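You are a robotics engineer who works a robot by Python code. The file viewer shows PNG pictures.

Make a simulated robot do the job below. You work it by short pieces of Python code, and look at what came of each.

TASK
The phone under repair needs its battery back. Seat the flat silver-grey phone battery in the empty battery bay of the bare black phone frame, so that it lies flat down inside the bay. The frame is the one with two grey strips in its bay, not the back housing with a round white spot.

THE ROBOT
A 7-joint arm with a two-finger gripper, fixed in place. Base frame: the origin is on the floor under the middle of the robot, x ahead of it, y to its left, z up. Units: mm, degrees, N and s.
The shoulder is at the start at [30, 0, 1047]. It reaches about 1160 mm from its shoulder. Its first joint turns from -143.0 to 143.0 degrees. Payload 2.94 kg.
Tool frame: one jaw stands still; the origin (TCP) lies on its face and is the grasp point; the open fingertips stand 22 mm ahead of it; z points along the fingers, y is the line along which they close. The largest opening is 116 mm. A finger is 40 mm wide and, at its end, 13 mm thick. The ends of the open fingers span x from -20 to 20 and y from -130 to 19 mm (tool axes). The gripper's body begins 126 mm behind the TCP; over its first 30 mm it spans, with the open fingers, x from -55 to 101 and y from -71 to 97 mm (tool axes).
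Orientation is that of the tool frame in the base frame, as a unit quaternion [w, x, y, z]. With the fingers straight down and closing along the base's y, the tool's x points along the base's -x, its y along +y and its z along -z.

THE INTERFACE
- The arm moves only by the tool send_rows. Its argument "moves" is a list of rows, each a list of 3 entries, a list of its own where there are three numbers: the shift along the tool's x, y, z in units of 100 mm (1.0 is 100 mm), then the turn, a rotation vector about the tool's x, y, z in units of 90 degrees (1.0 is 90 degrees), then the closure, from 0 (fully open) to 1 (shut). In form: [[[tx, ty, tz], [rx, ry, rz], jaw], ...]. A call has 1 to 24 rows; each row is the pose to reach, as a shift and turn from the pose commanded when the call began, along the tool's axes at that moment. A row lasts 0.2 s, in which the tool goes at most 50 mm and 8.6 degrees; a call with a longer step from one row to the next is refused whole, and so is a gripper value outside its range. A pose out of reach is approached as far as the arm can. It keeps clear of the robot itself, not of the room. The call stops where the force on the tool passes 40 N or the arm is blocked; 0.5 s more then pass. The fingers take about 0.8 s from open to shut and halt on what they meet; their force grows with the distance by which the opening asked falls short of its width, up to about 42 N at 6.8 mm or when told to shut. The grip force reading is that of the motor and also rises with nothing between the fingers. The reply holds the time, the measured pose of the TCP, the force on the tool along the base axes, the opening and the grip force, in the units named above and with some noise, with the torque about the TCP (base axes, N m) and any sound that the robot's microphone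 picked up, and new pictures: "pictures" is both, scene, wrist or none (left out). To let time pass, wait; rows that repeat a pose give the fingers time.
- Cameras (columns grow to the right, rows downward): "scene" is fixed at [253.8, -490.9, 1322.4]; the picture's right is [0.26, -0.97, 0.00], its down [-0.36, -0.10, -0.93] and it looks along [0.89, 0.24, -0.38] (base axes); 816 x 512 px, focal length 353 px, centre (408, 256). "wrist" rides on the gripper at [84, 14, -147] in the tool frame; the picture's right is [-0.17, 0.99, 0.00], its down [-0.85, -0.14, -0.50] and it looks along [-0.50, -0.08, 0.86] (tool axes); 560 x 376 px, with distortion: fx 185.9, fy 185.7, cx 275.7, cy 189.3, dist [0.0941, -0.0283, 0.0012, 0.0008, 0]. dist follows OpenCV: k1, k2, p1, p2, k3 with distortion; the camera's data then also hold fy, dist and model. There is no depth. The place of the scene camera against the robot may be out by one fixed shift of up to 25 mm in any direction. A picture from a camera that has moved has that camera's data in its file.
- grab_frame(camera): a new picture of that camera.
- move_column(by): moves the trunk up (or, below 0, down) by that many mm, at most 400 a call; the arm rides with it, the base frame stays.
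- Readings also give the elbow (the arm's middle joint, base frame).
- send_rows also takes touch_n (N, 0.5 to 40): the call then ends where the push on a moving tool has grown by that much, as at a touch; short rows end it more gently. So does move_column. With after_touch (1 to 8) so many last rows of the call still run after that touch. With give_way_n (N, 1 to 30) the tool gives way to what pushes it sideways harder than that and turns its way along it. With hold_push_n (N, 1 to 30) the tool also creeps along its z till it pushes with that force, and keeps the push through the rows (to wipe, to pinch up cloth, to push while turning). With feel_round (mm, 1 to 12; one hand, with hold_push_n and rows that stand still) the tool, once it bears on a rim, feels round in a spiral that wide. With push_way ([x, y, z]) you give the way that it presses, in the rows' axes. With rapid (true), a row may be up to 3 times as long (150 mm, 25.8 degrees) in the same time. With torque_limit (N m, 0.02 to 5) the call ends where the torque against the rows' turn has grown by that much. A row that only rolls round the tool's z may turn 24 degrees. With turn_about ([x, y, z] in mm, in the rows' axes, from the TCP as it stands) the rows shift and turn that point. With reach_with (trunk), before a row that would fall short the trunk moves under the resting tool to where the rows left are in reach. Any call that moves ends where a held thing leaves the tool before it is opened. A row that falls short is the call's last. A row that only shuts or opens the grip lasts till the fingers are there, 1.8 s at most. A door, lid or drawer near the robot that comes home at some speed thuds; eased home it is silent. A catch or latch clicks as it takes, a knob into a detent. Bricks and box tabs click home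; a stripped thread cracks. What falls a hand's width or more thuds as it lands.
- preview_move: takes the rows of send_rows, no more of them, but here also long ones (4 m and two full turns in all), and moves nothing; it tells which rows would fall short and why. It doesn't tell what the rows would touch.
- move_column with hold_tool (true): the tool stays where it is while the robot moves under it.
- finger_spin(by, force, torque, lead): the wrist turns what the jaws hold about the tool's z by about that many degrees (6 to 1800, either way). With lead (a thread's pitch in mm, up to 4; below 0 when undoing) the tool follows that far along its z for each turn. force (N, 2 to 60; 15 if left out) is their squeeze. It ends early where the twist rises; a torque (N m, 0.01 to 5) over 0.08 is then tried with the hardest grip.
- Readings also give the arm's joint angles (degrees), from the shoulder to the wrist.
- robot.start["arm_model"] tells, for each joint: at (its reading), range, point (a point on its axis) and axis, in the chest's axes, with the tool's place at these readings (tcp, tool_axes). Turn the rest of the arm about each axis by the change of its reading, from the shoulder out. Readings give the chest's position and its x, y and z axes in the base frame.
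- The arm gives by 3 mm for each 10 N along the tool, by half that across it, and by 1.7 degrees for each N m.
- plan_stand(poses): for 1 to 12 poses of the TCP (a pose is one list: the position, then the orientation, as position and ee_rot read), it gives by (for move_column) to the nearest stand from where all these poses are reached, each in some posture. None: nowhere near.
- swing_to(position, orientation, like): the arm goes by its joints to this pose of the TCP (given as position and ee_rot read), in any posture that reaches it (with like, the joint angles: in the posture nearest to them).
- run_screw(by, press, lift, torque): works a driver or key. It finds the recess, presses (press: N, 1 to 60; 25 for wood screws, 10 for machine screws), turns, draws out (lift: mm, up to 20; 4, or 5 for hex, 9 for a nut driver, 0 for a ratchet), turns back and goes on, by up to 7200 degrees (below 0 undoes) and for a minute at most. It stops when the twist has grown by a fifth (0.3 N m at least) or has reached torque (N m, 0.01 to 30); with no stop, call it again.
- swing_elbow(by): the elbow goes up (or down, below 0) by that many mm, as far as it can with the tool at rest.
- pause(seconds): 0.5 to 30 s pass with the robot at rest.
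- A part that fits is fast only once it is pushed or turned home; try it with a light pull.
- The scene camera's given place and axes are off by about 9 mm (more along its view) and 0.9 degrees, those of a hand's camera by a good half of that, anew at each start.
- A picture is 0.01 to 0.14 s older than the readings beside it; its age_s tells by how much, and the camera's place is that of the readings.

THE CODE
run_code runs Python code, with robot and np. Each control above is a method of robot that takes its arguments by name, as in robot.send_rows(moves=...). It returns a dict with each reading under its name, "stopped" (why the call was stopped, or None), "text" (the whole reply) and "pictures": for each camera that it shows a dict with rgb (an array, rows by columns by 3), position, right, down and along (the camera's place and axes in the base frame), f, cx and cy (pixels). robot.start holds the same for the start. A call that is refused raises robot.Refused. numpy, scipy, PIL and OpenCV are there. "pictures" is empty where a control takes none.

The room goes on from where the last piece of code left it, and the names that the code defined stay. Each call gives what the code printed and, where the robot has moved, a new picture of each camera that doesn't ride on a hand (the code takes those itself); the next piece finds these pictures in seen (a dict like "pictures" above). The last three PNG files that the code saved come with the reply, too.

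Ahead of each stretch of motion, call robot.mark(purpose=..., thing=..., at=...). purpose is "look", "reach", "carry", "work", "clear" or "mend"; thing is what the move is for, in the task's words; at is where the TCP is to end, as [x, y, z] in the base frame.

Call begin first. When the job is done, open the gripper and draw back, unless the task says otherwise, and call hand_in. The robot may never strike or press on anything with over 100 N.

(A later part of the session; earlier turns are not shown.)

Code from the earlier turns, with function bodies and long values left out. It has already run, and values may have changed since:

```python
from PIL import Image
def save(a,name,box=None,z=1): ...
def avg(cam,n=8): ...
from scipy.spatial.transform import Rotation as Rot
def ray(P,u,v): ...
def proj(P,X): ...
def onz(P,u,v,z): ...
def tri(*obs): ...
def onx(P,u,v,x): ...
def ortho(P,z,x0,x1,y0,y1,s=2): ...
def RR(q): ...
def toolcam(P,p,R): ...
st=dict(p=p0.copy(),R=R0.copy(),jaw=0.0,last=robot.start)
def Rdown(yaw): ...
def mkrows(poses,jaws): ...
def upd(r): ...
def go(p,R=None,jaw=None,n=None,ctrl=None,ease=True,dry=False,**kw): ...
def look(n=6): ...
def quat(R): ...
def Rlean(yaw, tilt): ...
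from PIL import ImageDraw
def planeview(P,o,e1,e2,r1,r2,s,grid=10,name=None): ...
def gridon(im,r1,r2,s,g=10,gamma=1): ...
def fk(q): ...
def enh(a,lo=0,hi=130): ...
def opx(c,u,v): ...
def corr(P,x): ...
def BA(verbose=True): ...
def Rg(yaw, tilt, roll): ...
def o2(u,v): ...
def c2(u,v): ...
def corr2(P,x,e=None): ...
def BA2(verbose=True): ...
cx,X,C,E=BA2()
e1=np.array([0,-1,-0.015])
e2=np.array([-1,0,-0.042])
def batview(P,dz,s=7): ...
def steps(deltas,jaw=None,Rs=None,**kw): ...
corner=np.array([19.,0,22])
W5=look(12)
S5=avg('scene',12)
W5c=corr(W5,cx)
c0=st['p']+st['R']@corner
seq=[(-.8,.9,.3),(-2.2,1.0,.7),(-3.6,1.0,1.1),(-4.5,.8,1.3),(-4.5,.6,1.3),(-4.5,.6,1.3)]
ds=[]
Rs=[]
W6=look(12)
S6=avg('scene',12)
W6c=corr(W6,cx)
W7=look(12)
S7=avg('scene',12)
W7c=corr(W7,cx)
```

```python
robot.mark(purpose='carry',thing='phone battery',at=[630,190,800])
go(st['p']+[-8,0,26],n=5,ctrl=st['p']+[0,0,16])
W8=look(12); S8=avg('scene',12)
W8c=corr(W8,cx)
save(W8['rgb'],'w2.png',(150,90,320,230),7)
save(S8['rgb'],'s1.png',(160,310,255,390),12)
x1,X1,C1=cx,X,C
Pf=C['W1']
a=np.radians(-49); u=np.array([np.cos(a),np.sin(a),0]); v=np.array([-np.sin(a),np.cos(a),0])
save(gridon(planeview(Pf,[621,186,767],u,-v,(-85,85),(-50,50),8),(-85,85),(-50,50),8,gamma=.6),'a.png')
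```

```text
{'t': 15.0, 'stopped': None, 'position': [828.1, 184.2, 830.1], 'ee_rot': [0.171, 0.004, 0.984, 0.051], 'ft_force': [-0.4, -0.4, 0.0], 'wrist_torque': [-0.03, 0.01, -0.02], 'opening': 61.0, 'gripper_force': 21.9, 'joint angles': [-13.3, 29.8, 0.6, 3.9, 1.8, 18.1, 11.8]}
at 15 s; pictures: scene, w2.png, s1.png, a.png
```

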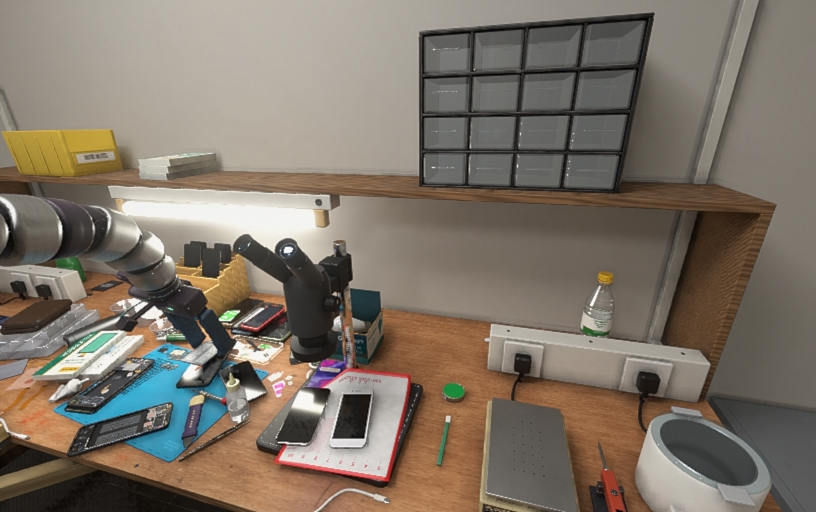

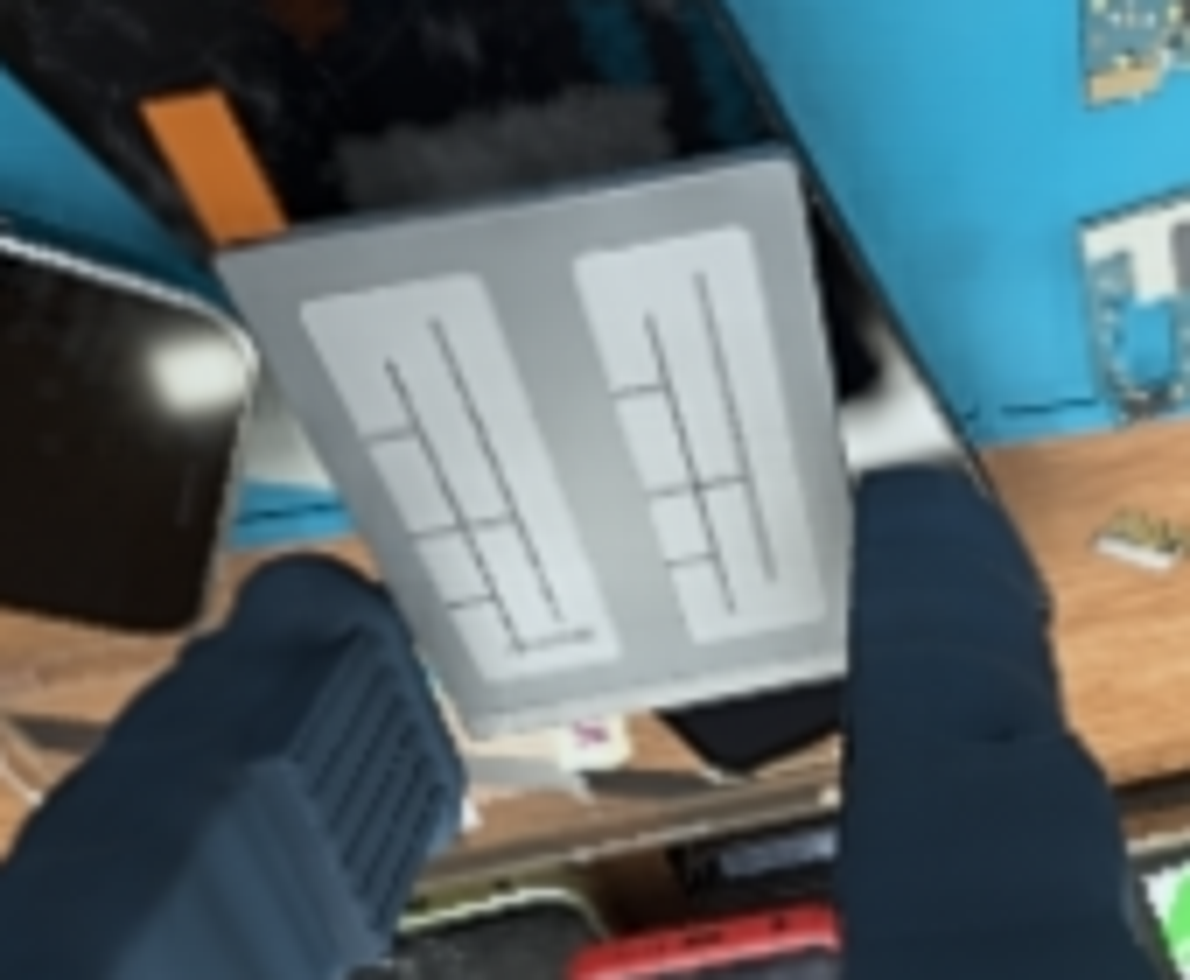

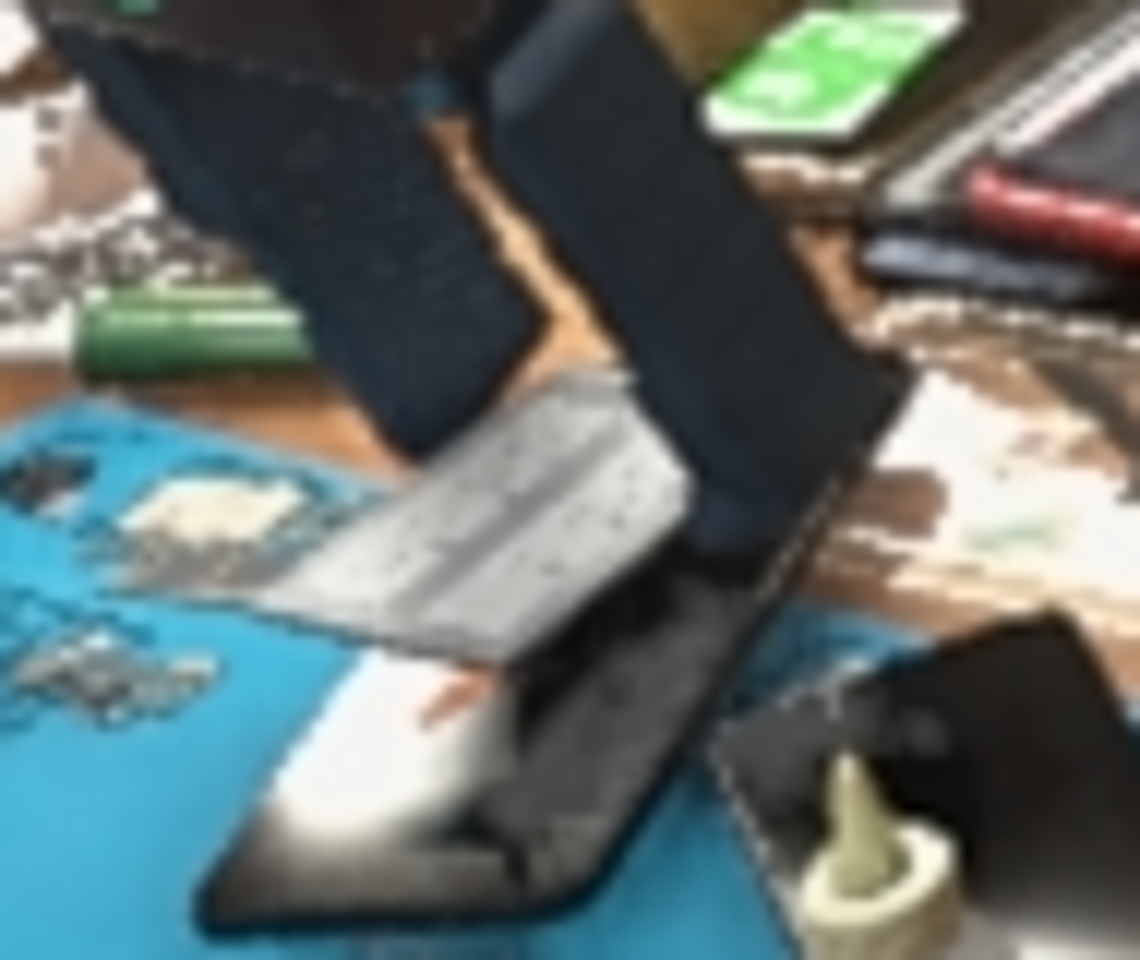

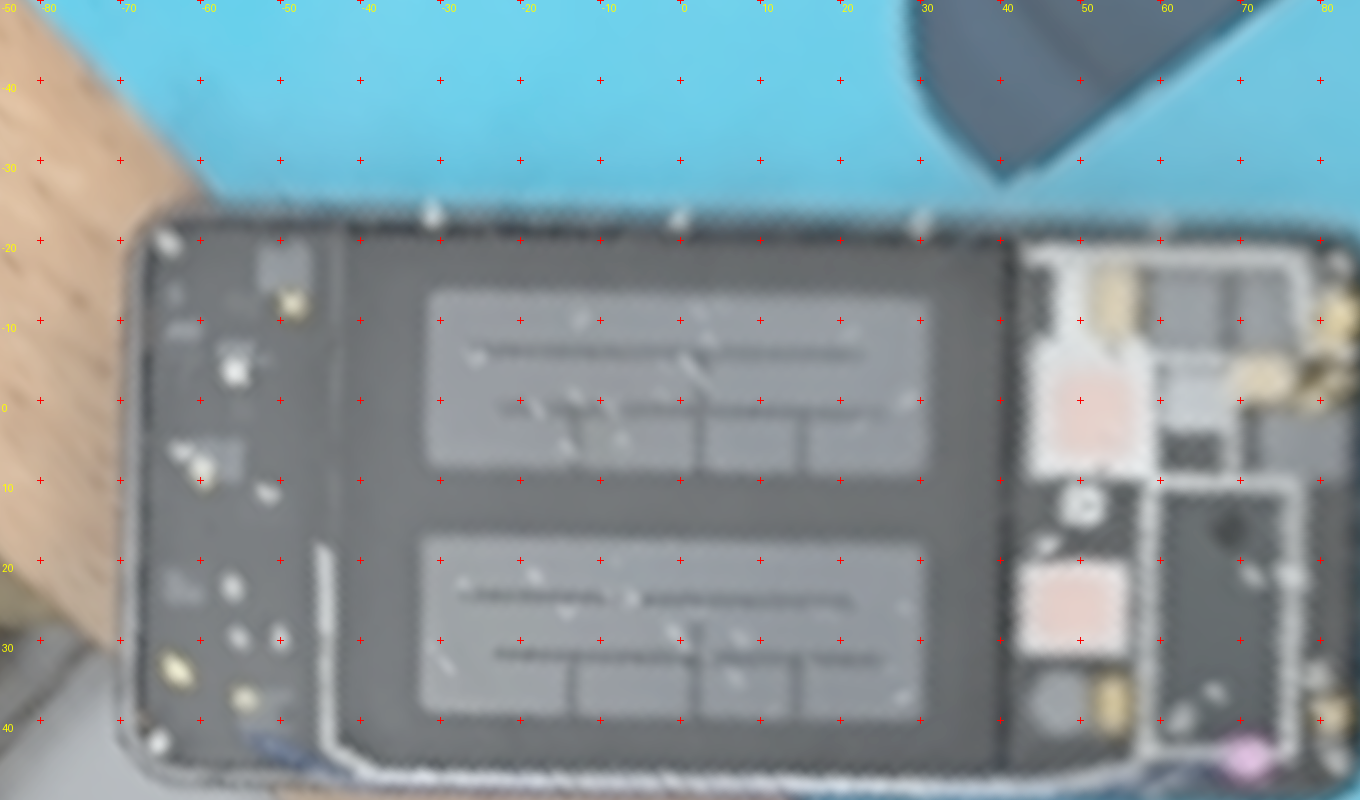

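```python
def bp(u,v): return np.array([0,0,778.2-0.042*821-0.015*160])+(-220+u/7)*e1+(-885+v/7)*e2
NL,NR,FR,FL=bp(223,731),bp(665,744),bp(686,184),bp(243,168)
bc=(NL+NR+FR+FL)/4; bx=(FL+FR-NL-NR); by=(NL+FL-NR-FR); print(bc,np.linalg.norm(bx)/2,np.linalg.norm(by)/2)
bx/=np.linalg.norm(bx); bz=np.cross(bx,by); bz/=np.linalg.norm(bz); by=np.cross(bz,bx)
Rb=np.stack([bx,by,bz],1)
Rtb=W7['R'].T@Rb; ptb=W7['R'].T@(bc-W7['tcp'])   # battery top centre in the tool frame
print(ptb,Rot.from_matrix(Rb).as_euler('xyz',degrees=True))
print('fixed corner in battery frame',Rtb.T@(corner-ptb),'roller',Rtb.T@(np.array([17.5,-70,12.5])-ptb))
def toolfor(pc,yaw,pitch=0,roll=0):
    Rw=Rot.from_euler('ZYX',[yaw,pitch,roll],degrees=True).as_matrix(); R=Rw@Rtb.T
    return np.array(pc,float)-R@ptb,R
bay=np.array([621,186,767.])-1.0*u-12.2*v; print(bay)
pA,RA=toolfor(bay+42*u+[0,0,46],-49.4); print(pA)
pB,RB=toolfor(bay+[0,0,4],-49.4); print(pB,go(pB,RB,dry=True))
print(go(pA,RA,dry=True,n=14,ctrl=[740,165,862]))
robot.mark(purpose='carry',thing='phone battery',at=pB.round(1).tolist())
go(pA,RA,n=14,ctrl=[740,165,862])
W9=look(16); S9=avg('scene',12)
save(W9['rgb'],'w1.png',None,2.4)
save(W9['rgb'],'w2.png',(130,0,330,210),5.5)
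```

```text
[819.8 155.1 778.1] 80.33656865506778 63.25668662925071
[ 23.3 -31.7  14.4] [ 0.9 -2.4 -2.1]
fixed corner in battery frame [ 4.9 32.3 -3.2] roller [  6.6 -38.2   0.3]
[611.1 178.8 767. ]
[672.7 154.4 836.4]
[645.1 186.1 794.4] every row is in reach
every row is in reach
{'t': 18.1, 'stopped': None, 'position': [673.5, 155.8, 834.1], 'ee_rot': [0.155, 0.399, 0.903, -0.024], 'ft_force': [-0.1, 0.0, -0.3], 'wrist_torque': [-0.01, 0.01, -0.03], 'opening': 61.0, 'gripper_force': 22.0, 'joint angles': [-19.3, 21.6, -1.4, 17.6, -23.0, 12.1, 87.2]}
at 18 s; pictures: scene, w1.png, w2.png
```

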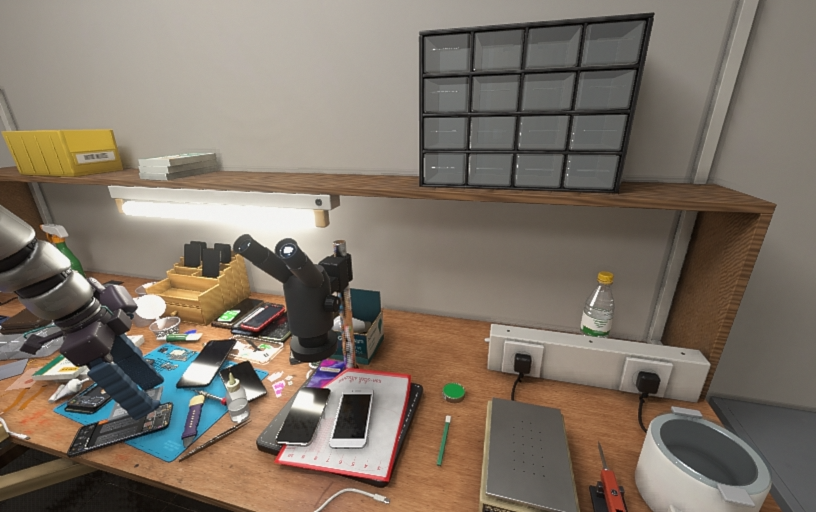

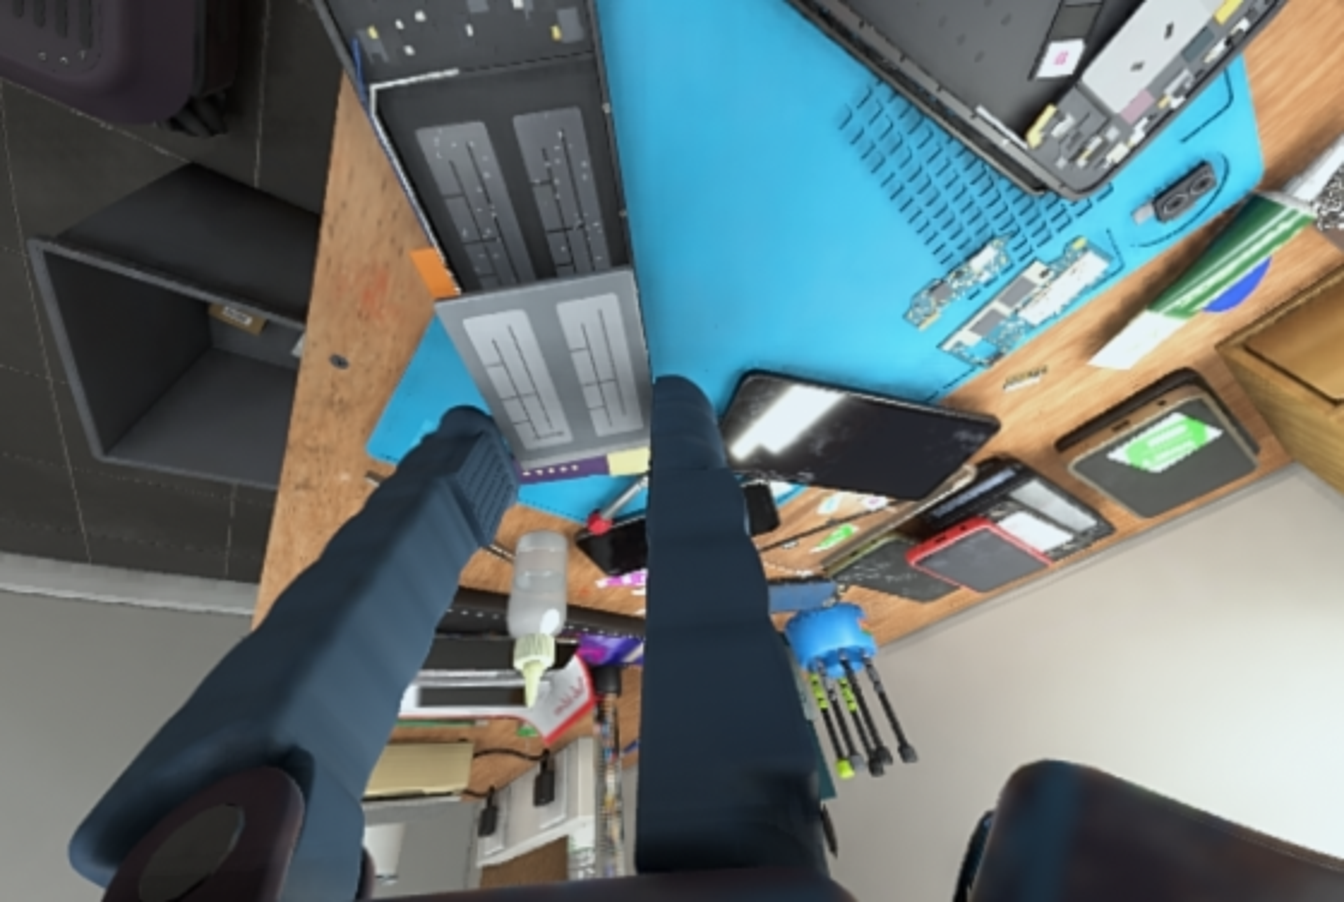

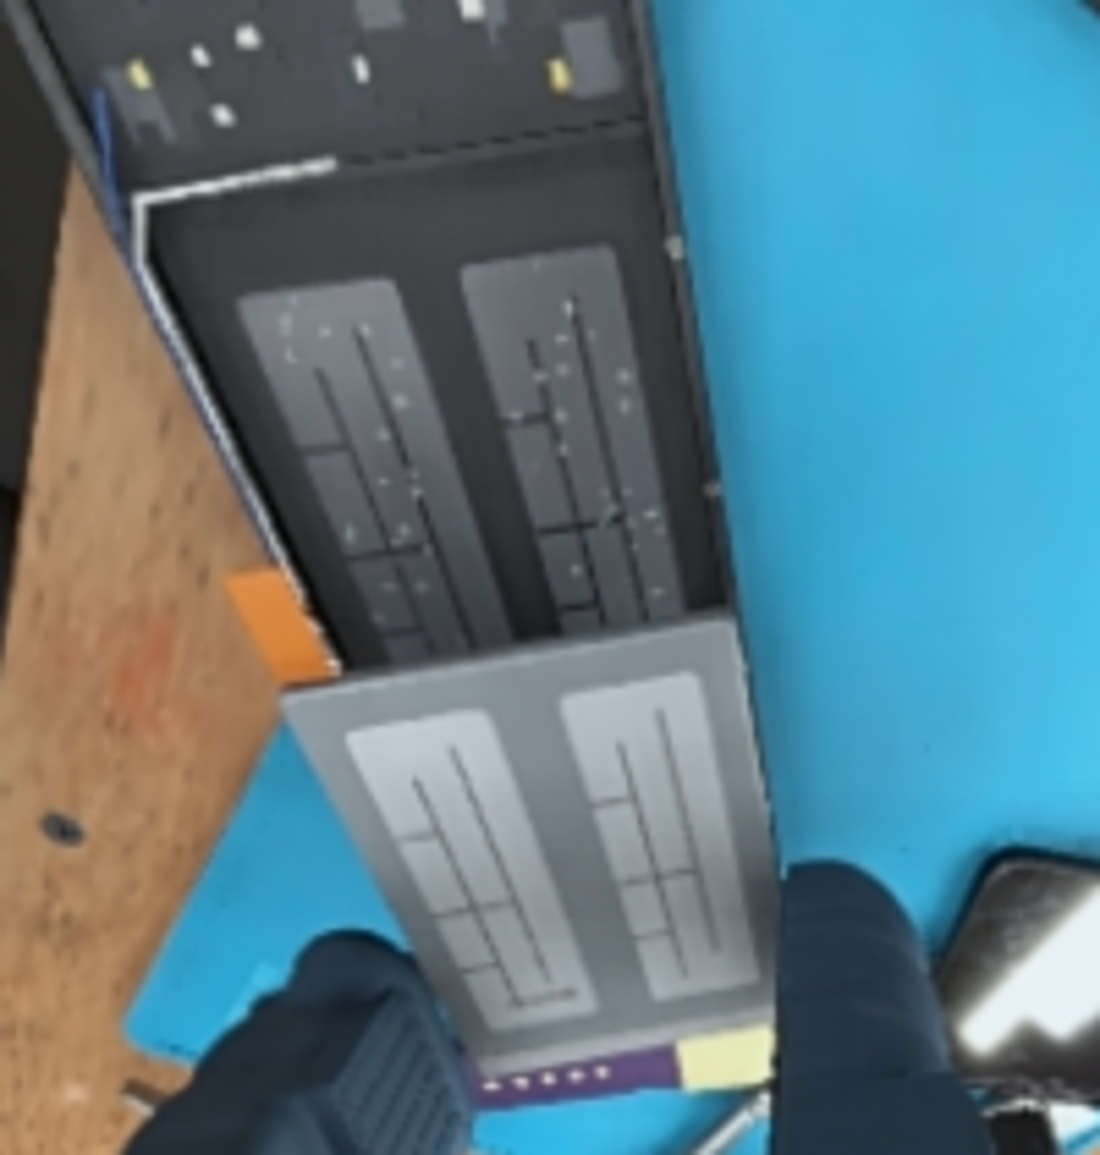

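```python
O=bay.copy(); a=np.radians(-49.4); u=np.array([np.cos(a),np.sin(a),0]); v=np.array([-np.sin(a),np.cos(a),0]); ez=np.array([0,0,1.])
FRr=((-75,65),(-45,45))
def frview(P,z,s=9,g=True,lo=0,hi=170):
    im=enh(planeview(P,[O[0],O[1],z],u,-v,*FRr,s),lo,hi)
    return gridon(im,*FRr,s,gamma=.8) if g else im
W9c=corr(W9,cx)
save(frview(W9c,765),'a.png'); save(frview(C['W1'],765),'b.png'); save(frview(C['S'],765),'c.png')
```

```text
at 18 s; pictures: a.png, b.png, c.png
```

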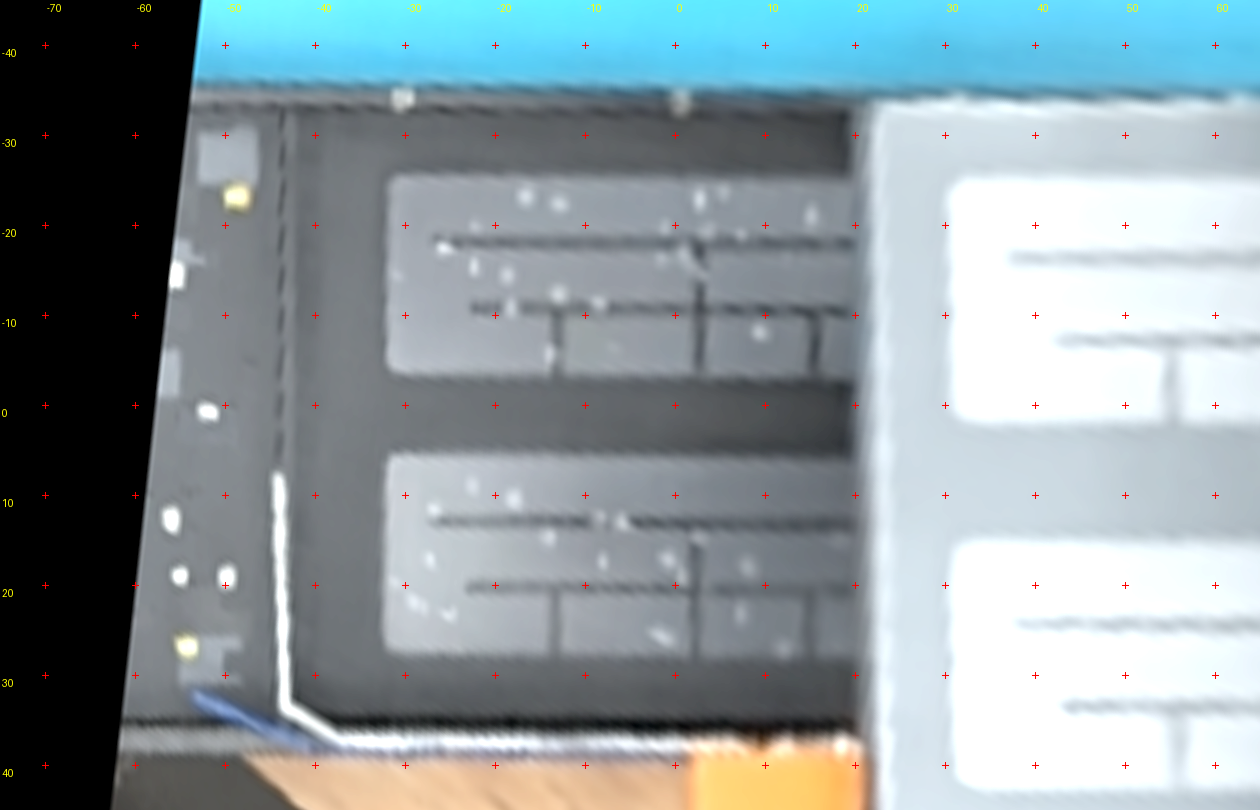

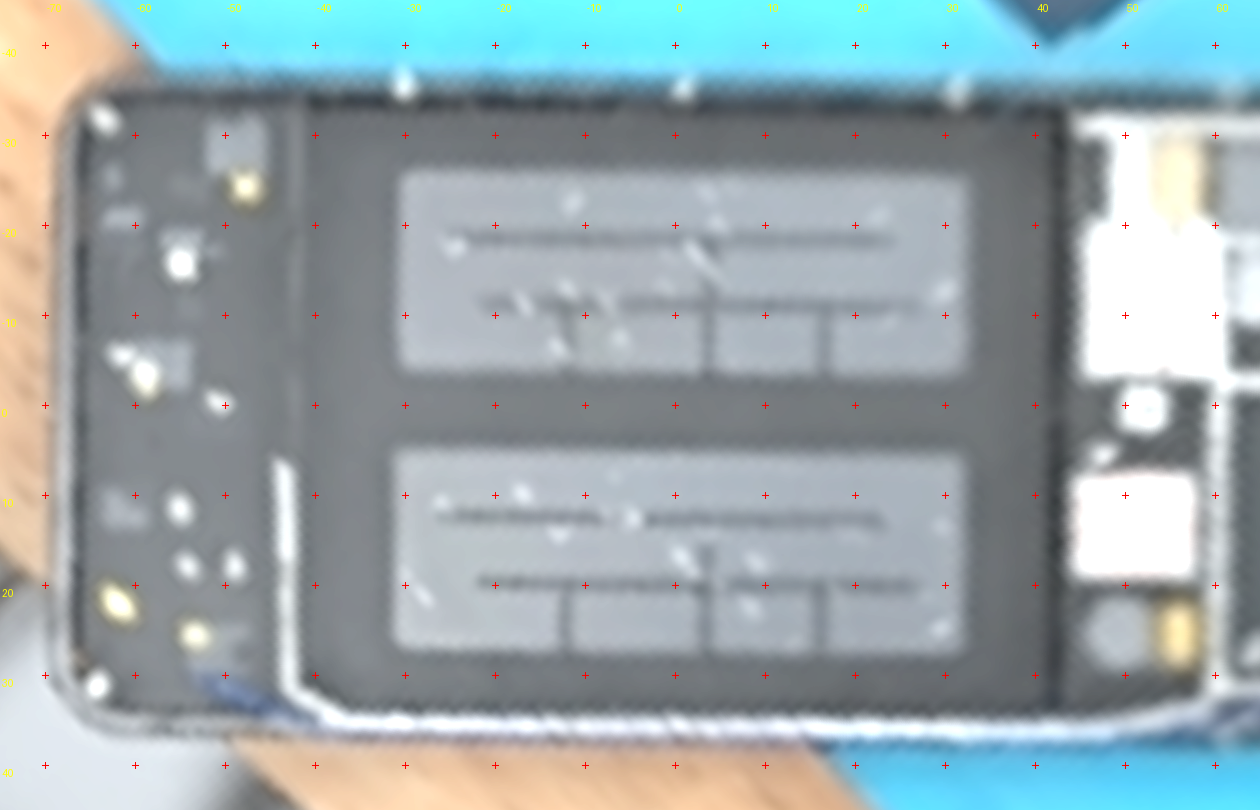

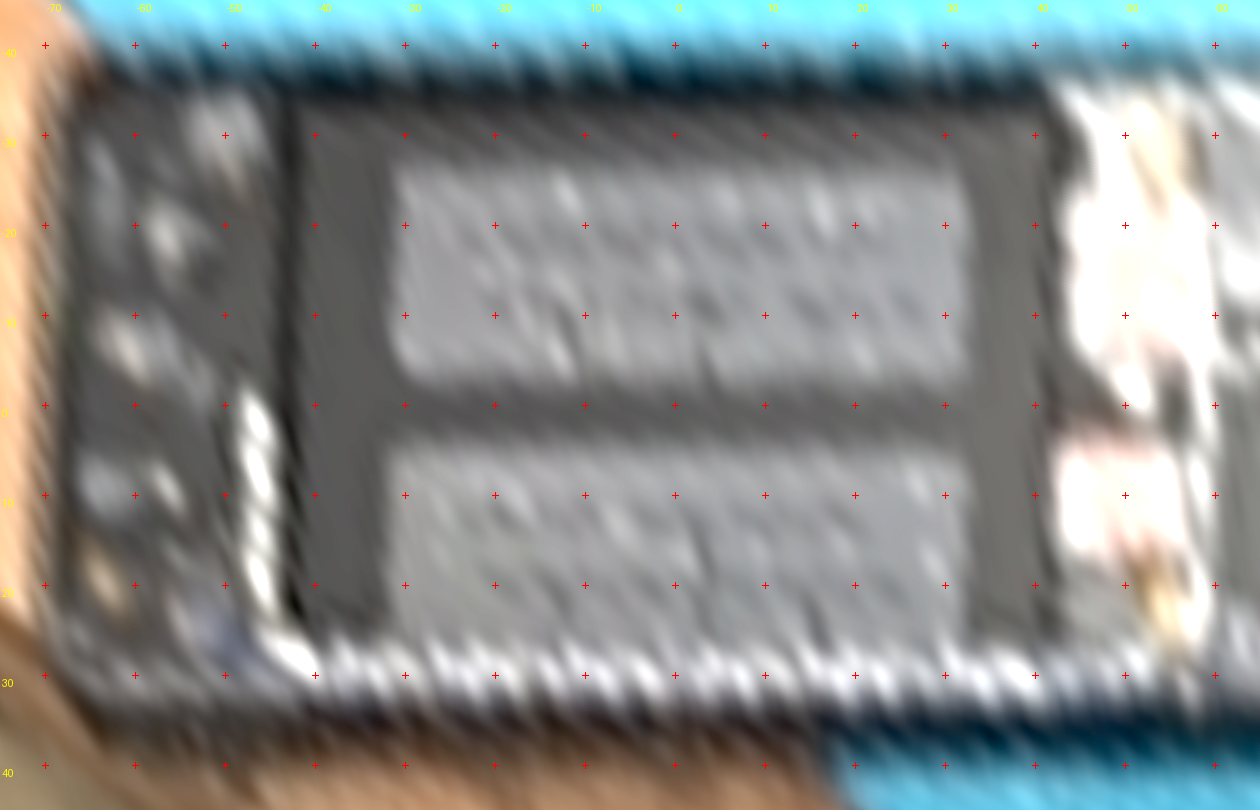

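```python
bayc=O+(-0.65)*u-0.7*v; bayc[2]=765
pB,RB=toolfor(bayc+[0,0,18],-50.0,0,-2.0); print(pB)
print('corner',pB+RB@corner,'roller',pB+RB@[17.5,-70,12.5])
go(pB,RB,n=7,ctrl=(pB+6*u+[0,0,20]))
W10=look(16); S10=avg('scene',12); W10c=corr(W10,cx)
def batpose(P):
    c=P['tcp']+P['R']@ptb; R=P['R']@Rtb
    print('battery top centre u,-v,z',np.round([(c-O)@u,-(c-O)@v,c[2]],2).tolist(),'ypr',np.round(Rot.from_matrix(R).as_euler('ZYX',degrees=True),2).tolist()); return c,R
batpose(W10)
save(frview(W10c,765),'a.png')
save(W10['rgb'],'w2.png',(140,40,320,220),6.5)
save(S10['rgb'],'s1.png',(55,370,195,470),8)
```

```text
[644.9 186.3 805.3]
corner [638.  195.7 778.6] roller [585.2 149.2 784.6]
{'t': 20.0, 'stopped': None, 'position': [644.3, 187.4, 805.8], 'ee_rot': [0.146, 0.401, 0.904, -0.037], 'ft_force': [-0.2, 0.2, -0.9], 'wrist_torque': [0.0, -0.02, 0.01], 'opening': 61.0, 'gripper_force': 22.5, 'joint angles': [-20.7, 22.4, -3.8, 17.8, -22.2, 12.1, 93.1]}
battery top centre u,-v,z [-1.92, 0.42, 783.6] ypr [-49.89, 0.27, -2.01]
at 20 s; pictures: scene, a.png, w2.png, s1.png
```

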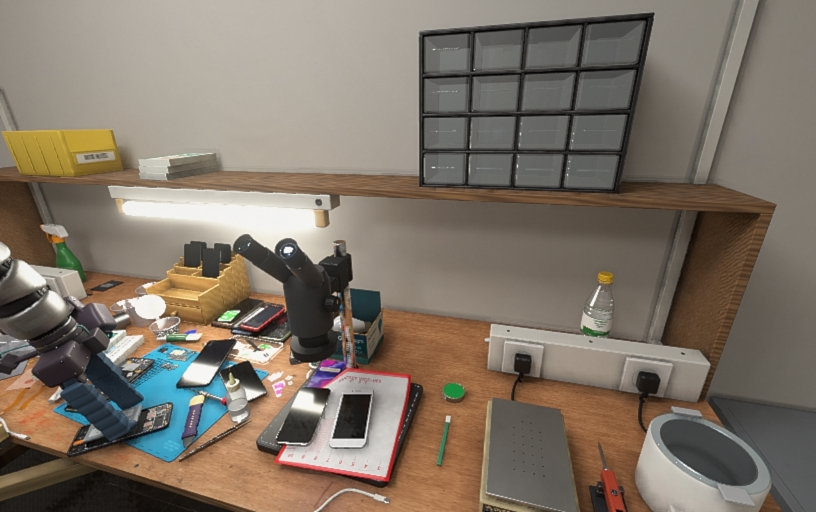

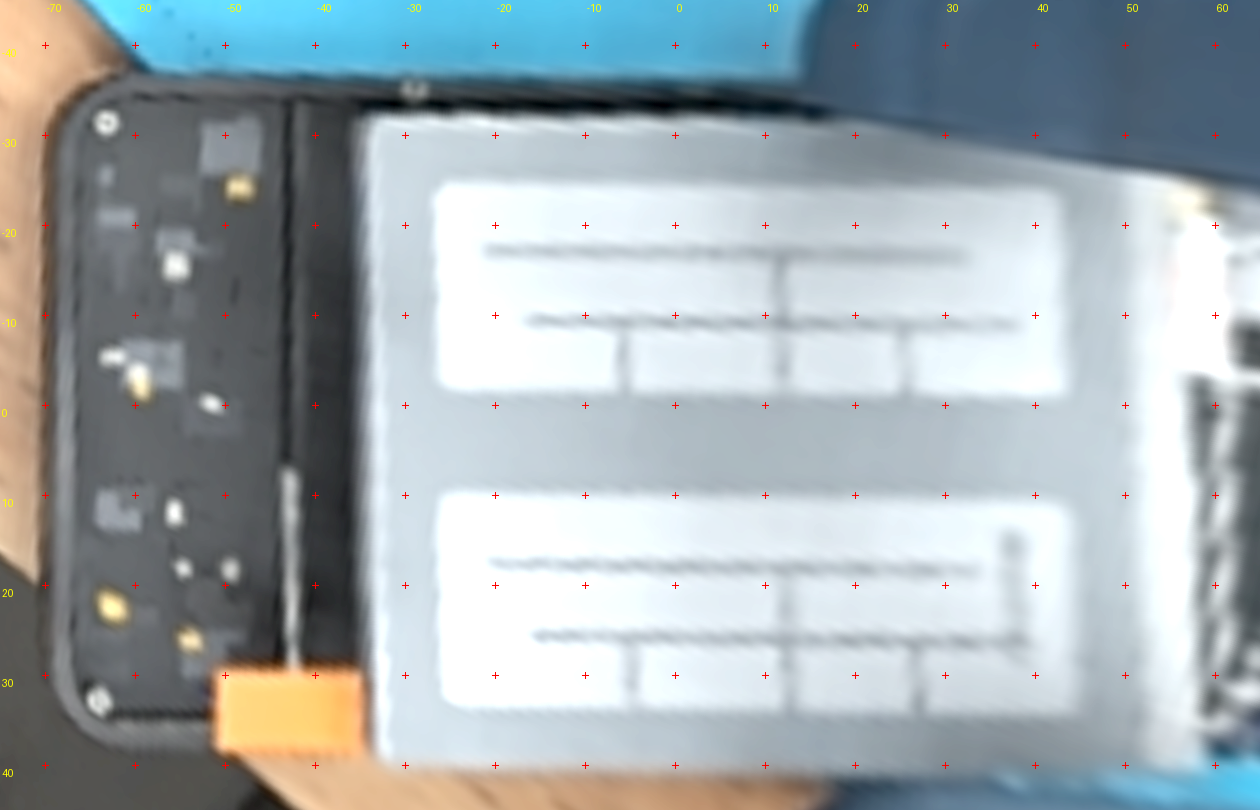

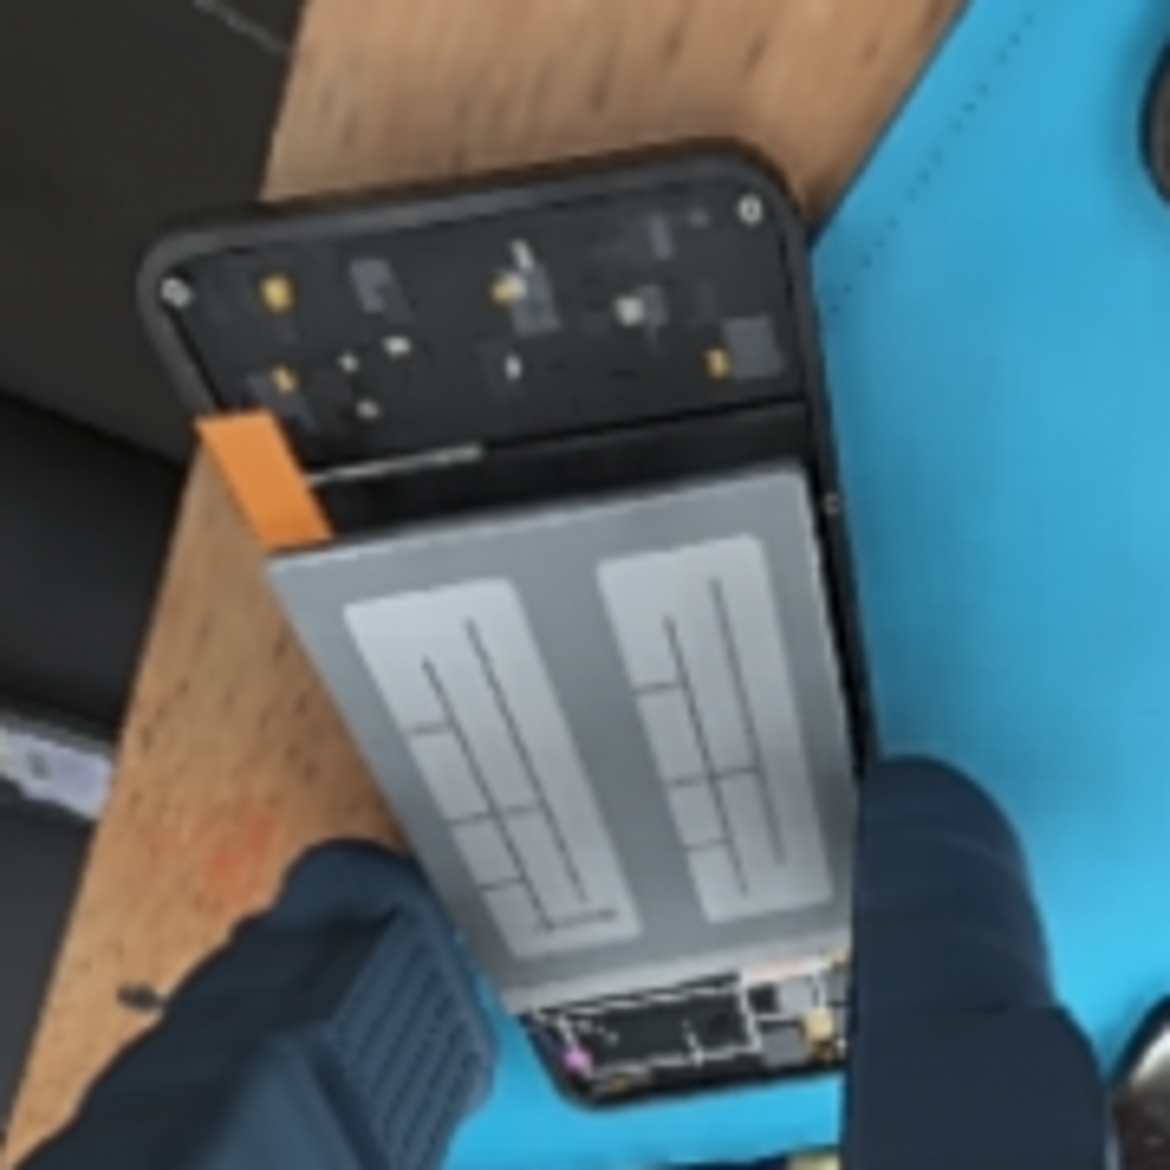

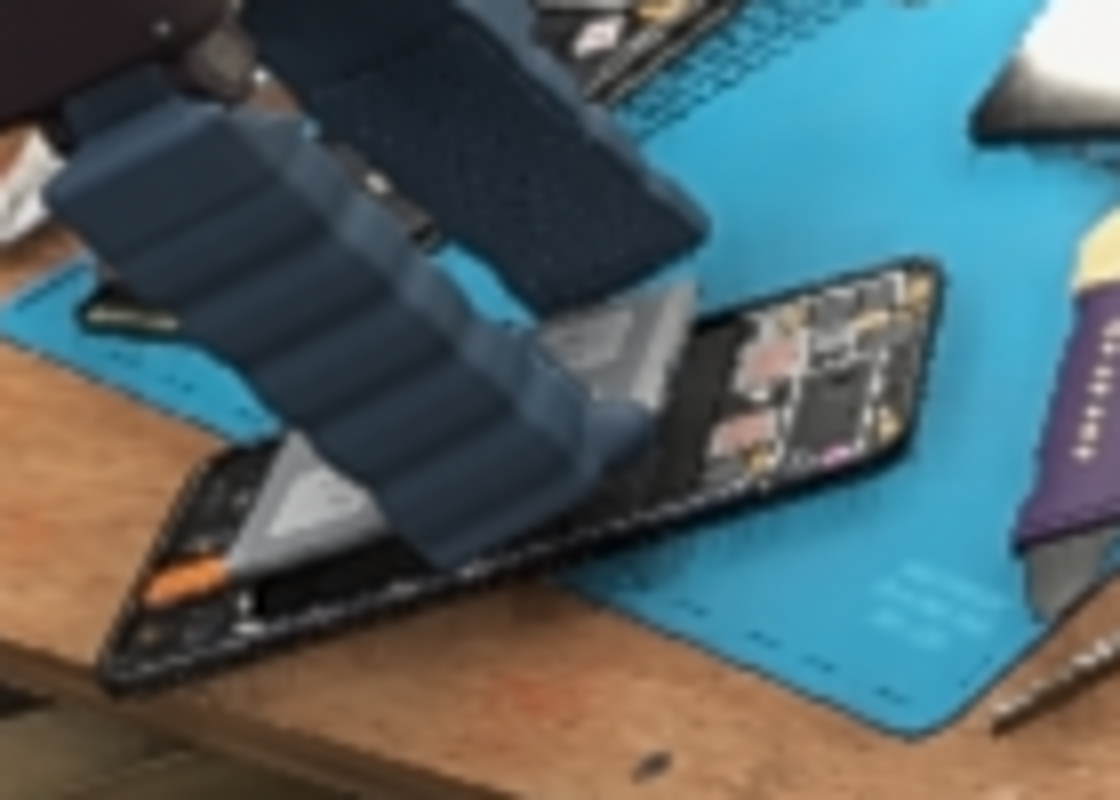

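```python
sh=1.2*u+0.55*v
ds=[0.5*sh+[0,0,-2.3],0.9*sh+[0,0,-4.6],sh+[0,0,-6.2]]+[sh+[0,0,-6.2-0.7*i] for i in range(1,9)]
r=steps(ds,touch_n=2.0)
W11=look(16); S11=avg('scene',12); W11c=corr(W11,cx)
batpose(W11); print('corner',W11['tcp']+W11['R']@corner,'roller',W11['tcp']+W11['R']@[17.5,-70,12.5])
save(frview(W11c,769.5),'a.png')
save(W11['rgb'],'w2.png',(140,40,320,220),6.5)
save(S11['rgb'],'s1.png',(55,370,195,470),8)
```

```text
{'t': 22.8, 'stopped': "stopped in row 11: the force on the tool changed by as much as was asked; the commanded pose now lies on the row's line, as far along as the tool got", 'position': [646.1, 185.6, 797.0], 'ee_rot': [0.146, 0.401, 0.904, -0.037], 'ft_force': [-0.1, 0.0, -0.1], 'wrist_torque': [0.02, -0.01, 0.0], 'opening': 61.0, 'gripper_force': 22.6, 'joint angles': [-20.2, 22.8, -3.9, 17.6, -22.6, 11.9, 93.5]}
battery top centre u,-v,z [0.62, 0.22, 774.8] ypr [-49.89, 0.27, -2.01]
corner [639.2 195.1 770.4] roller [586.4 148.5 776.4]
at 23 s; pictures: scene, a.png, w2.png, s1.png
```

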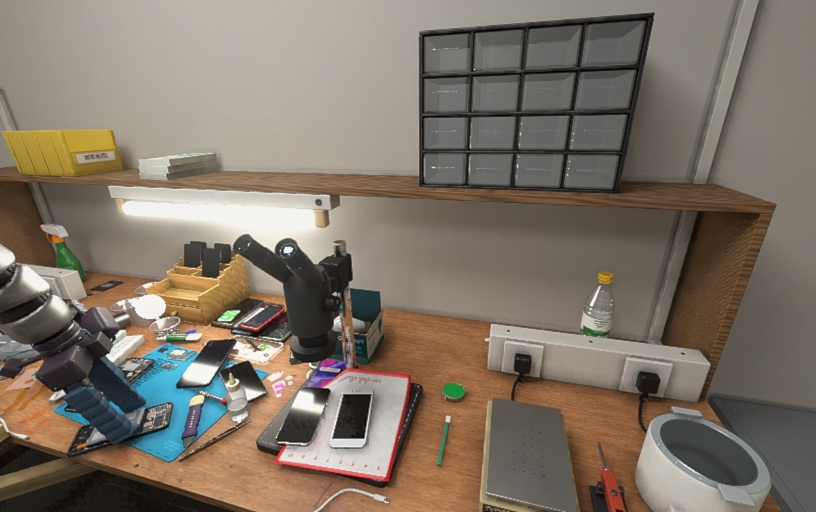

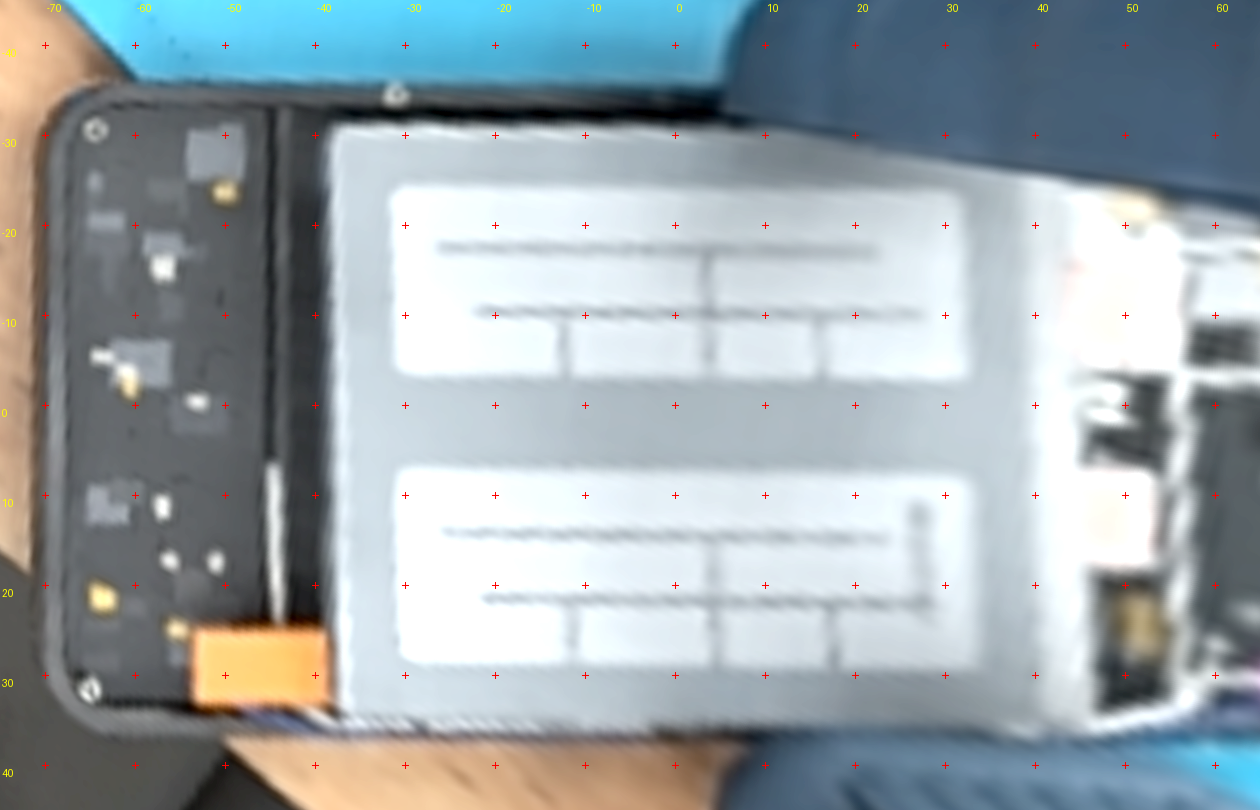

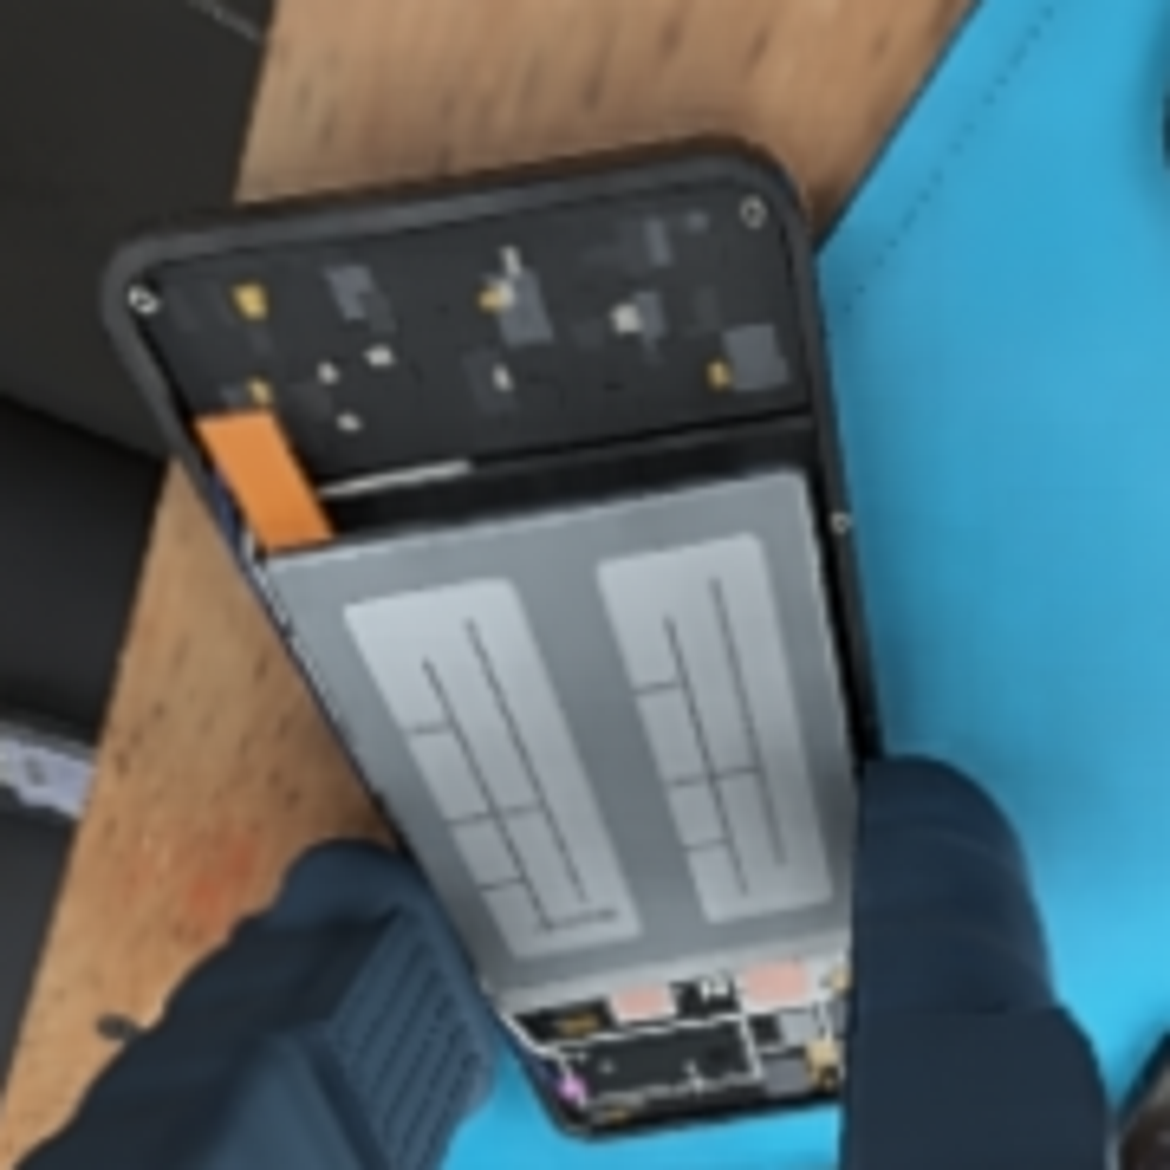

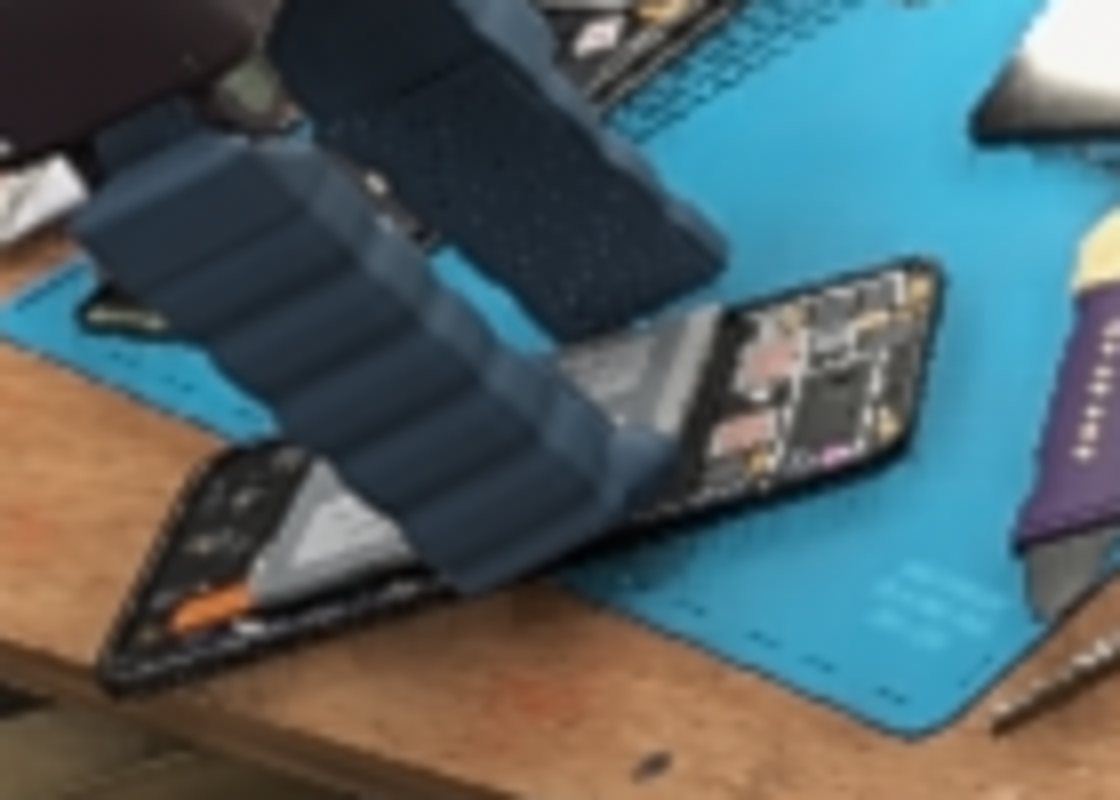

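```python
c,Rw=batpose(W11)
def overlay(P,box,z,polys):
    im=Image.fromarray(enh(P['rgb'],0,190)).crop(box); im=im.resize((im.width*z,im.height*z),Image.BICUBIC); d=ImageDraw.Draw(im)
    for pts,col in polys:
        q=np.vstack([np.linspace(pts[i],pts[(i+1)%len(pts)],25) for i in range(len(pts))])
        for x,y in (proj(P,q)-box[:2])*z: d.ellipse([x-1,y-1,x+1,y+1],fill=col)
    return np.array(im)
rect=lambda c,R,a,b,z:[c+R@[sx*a,sy*b,z] for sx,sy in((1,1),(1,-1),(-1,-1),(-1,1))]
Rf=Rot.from_euler('z',-50,degrees=True).as_matrix()
bc2=np.array([O[0],O[1],765])+(-0.2)*u-0.5*v
polys=[(rect(c,Rw,40.15,31.6,0),(255,0,0)),(rect(bc2,Rf,42.3,33.8,4.2),(0,255,0))]
save(overlay(W11c,(165,85,290,205),10,polys),'a.png')
Sc=dict(C['S']); Sc['rgb']=S11['rgb']
save(overlay(Sc,(65,395,175,460),12,polys),'b.png')
save(overlay(C['W1'],(215,55,325,165),11,[(rect(np.array([O[0],O[1],765])+.55*u-.75*v,Rf,42.3,33.8,z),col) for z,col in((4.2,(0,255,0)),(0,(255,0,0)))]),'c.png')
```

```text
battery top centre u,-v,z [0.62, 0.22, 774.8] ypr [-49.89, 0.27, -2.01]
at 23 s; pictures: a.png, b.png, c.png
```

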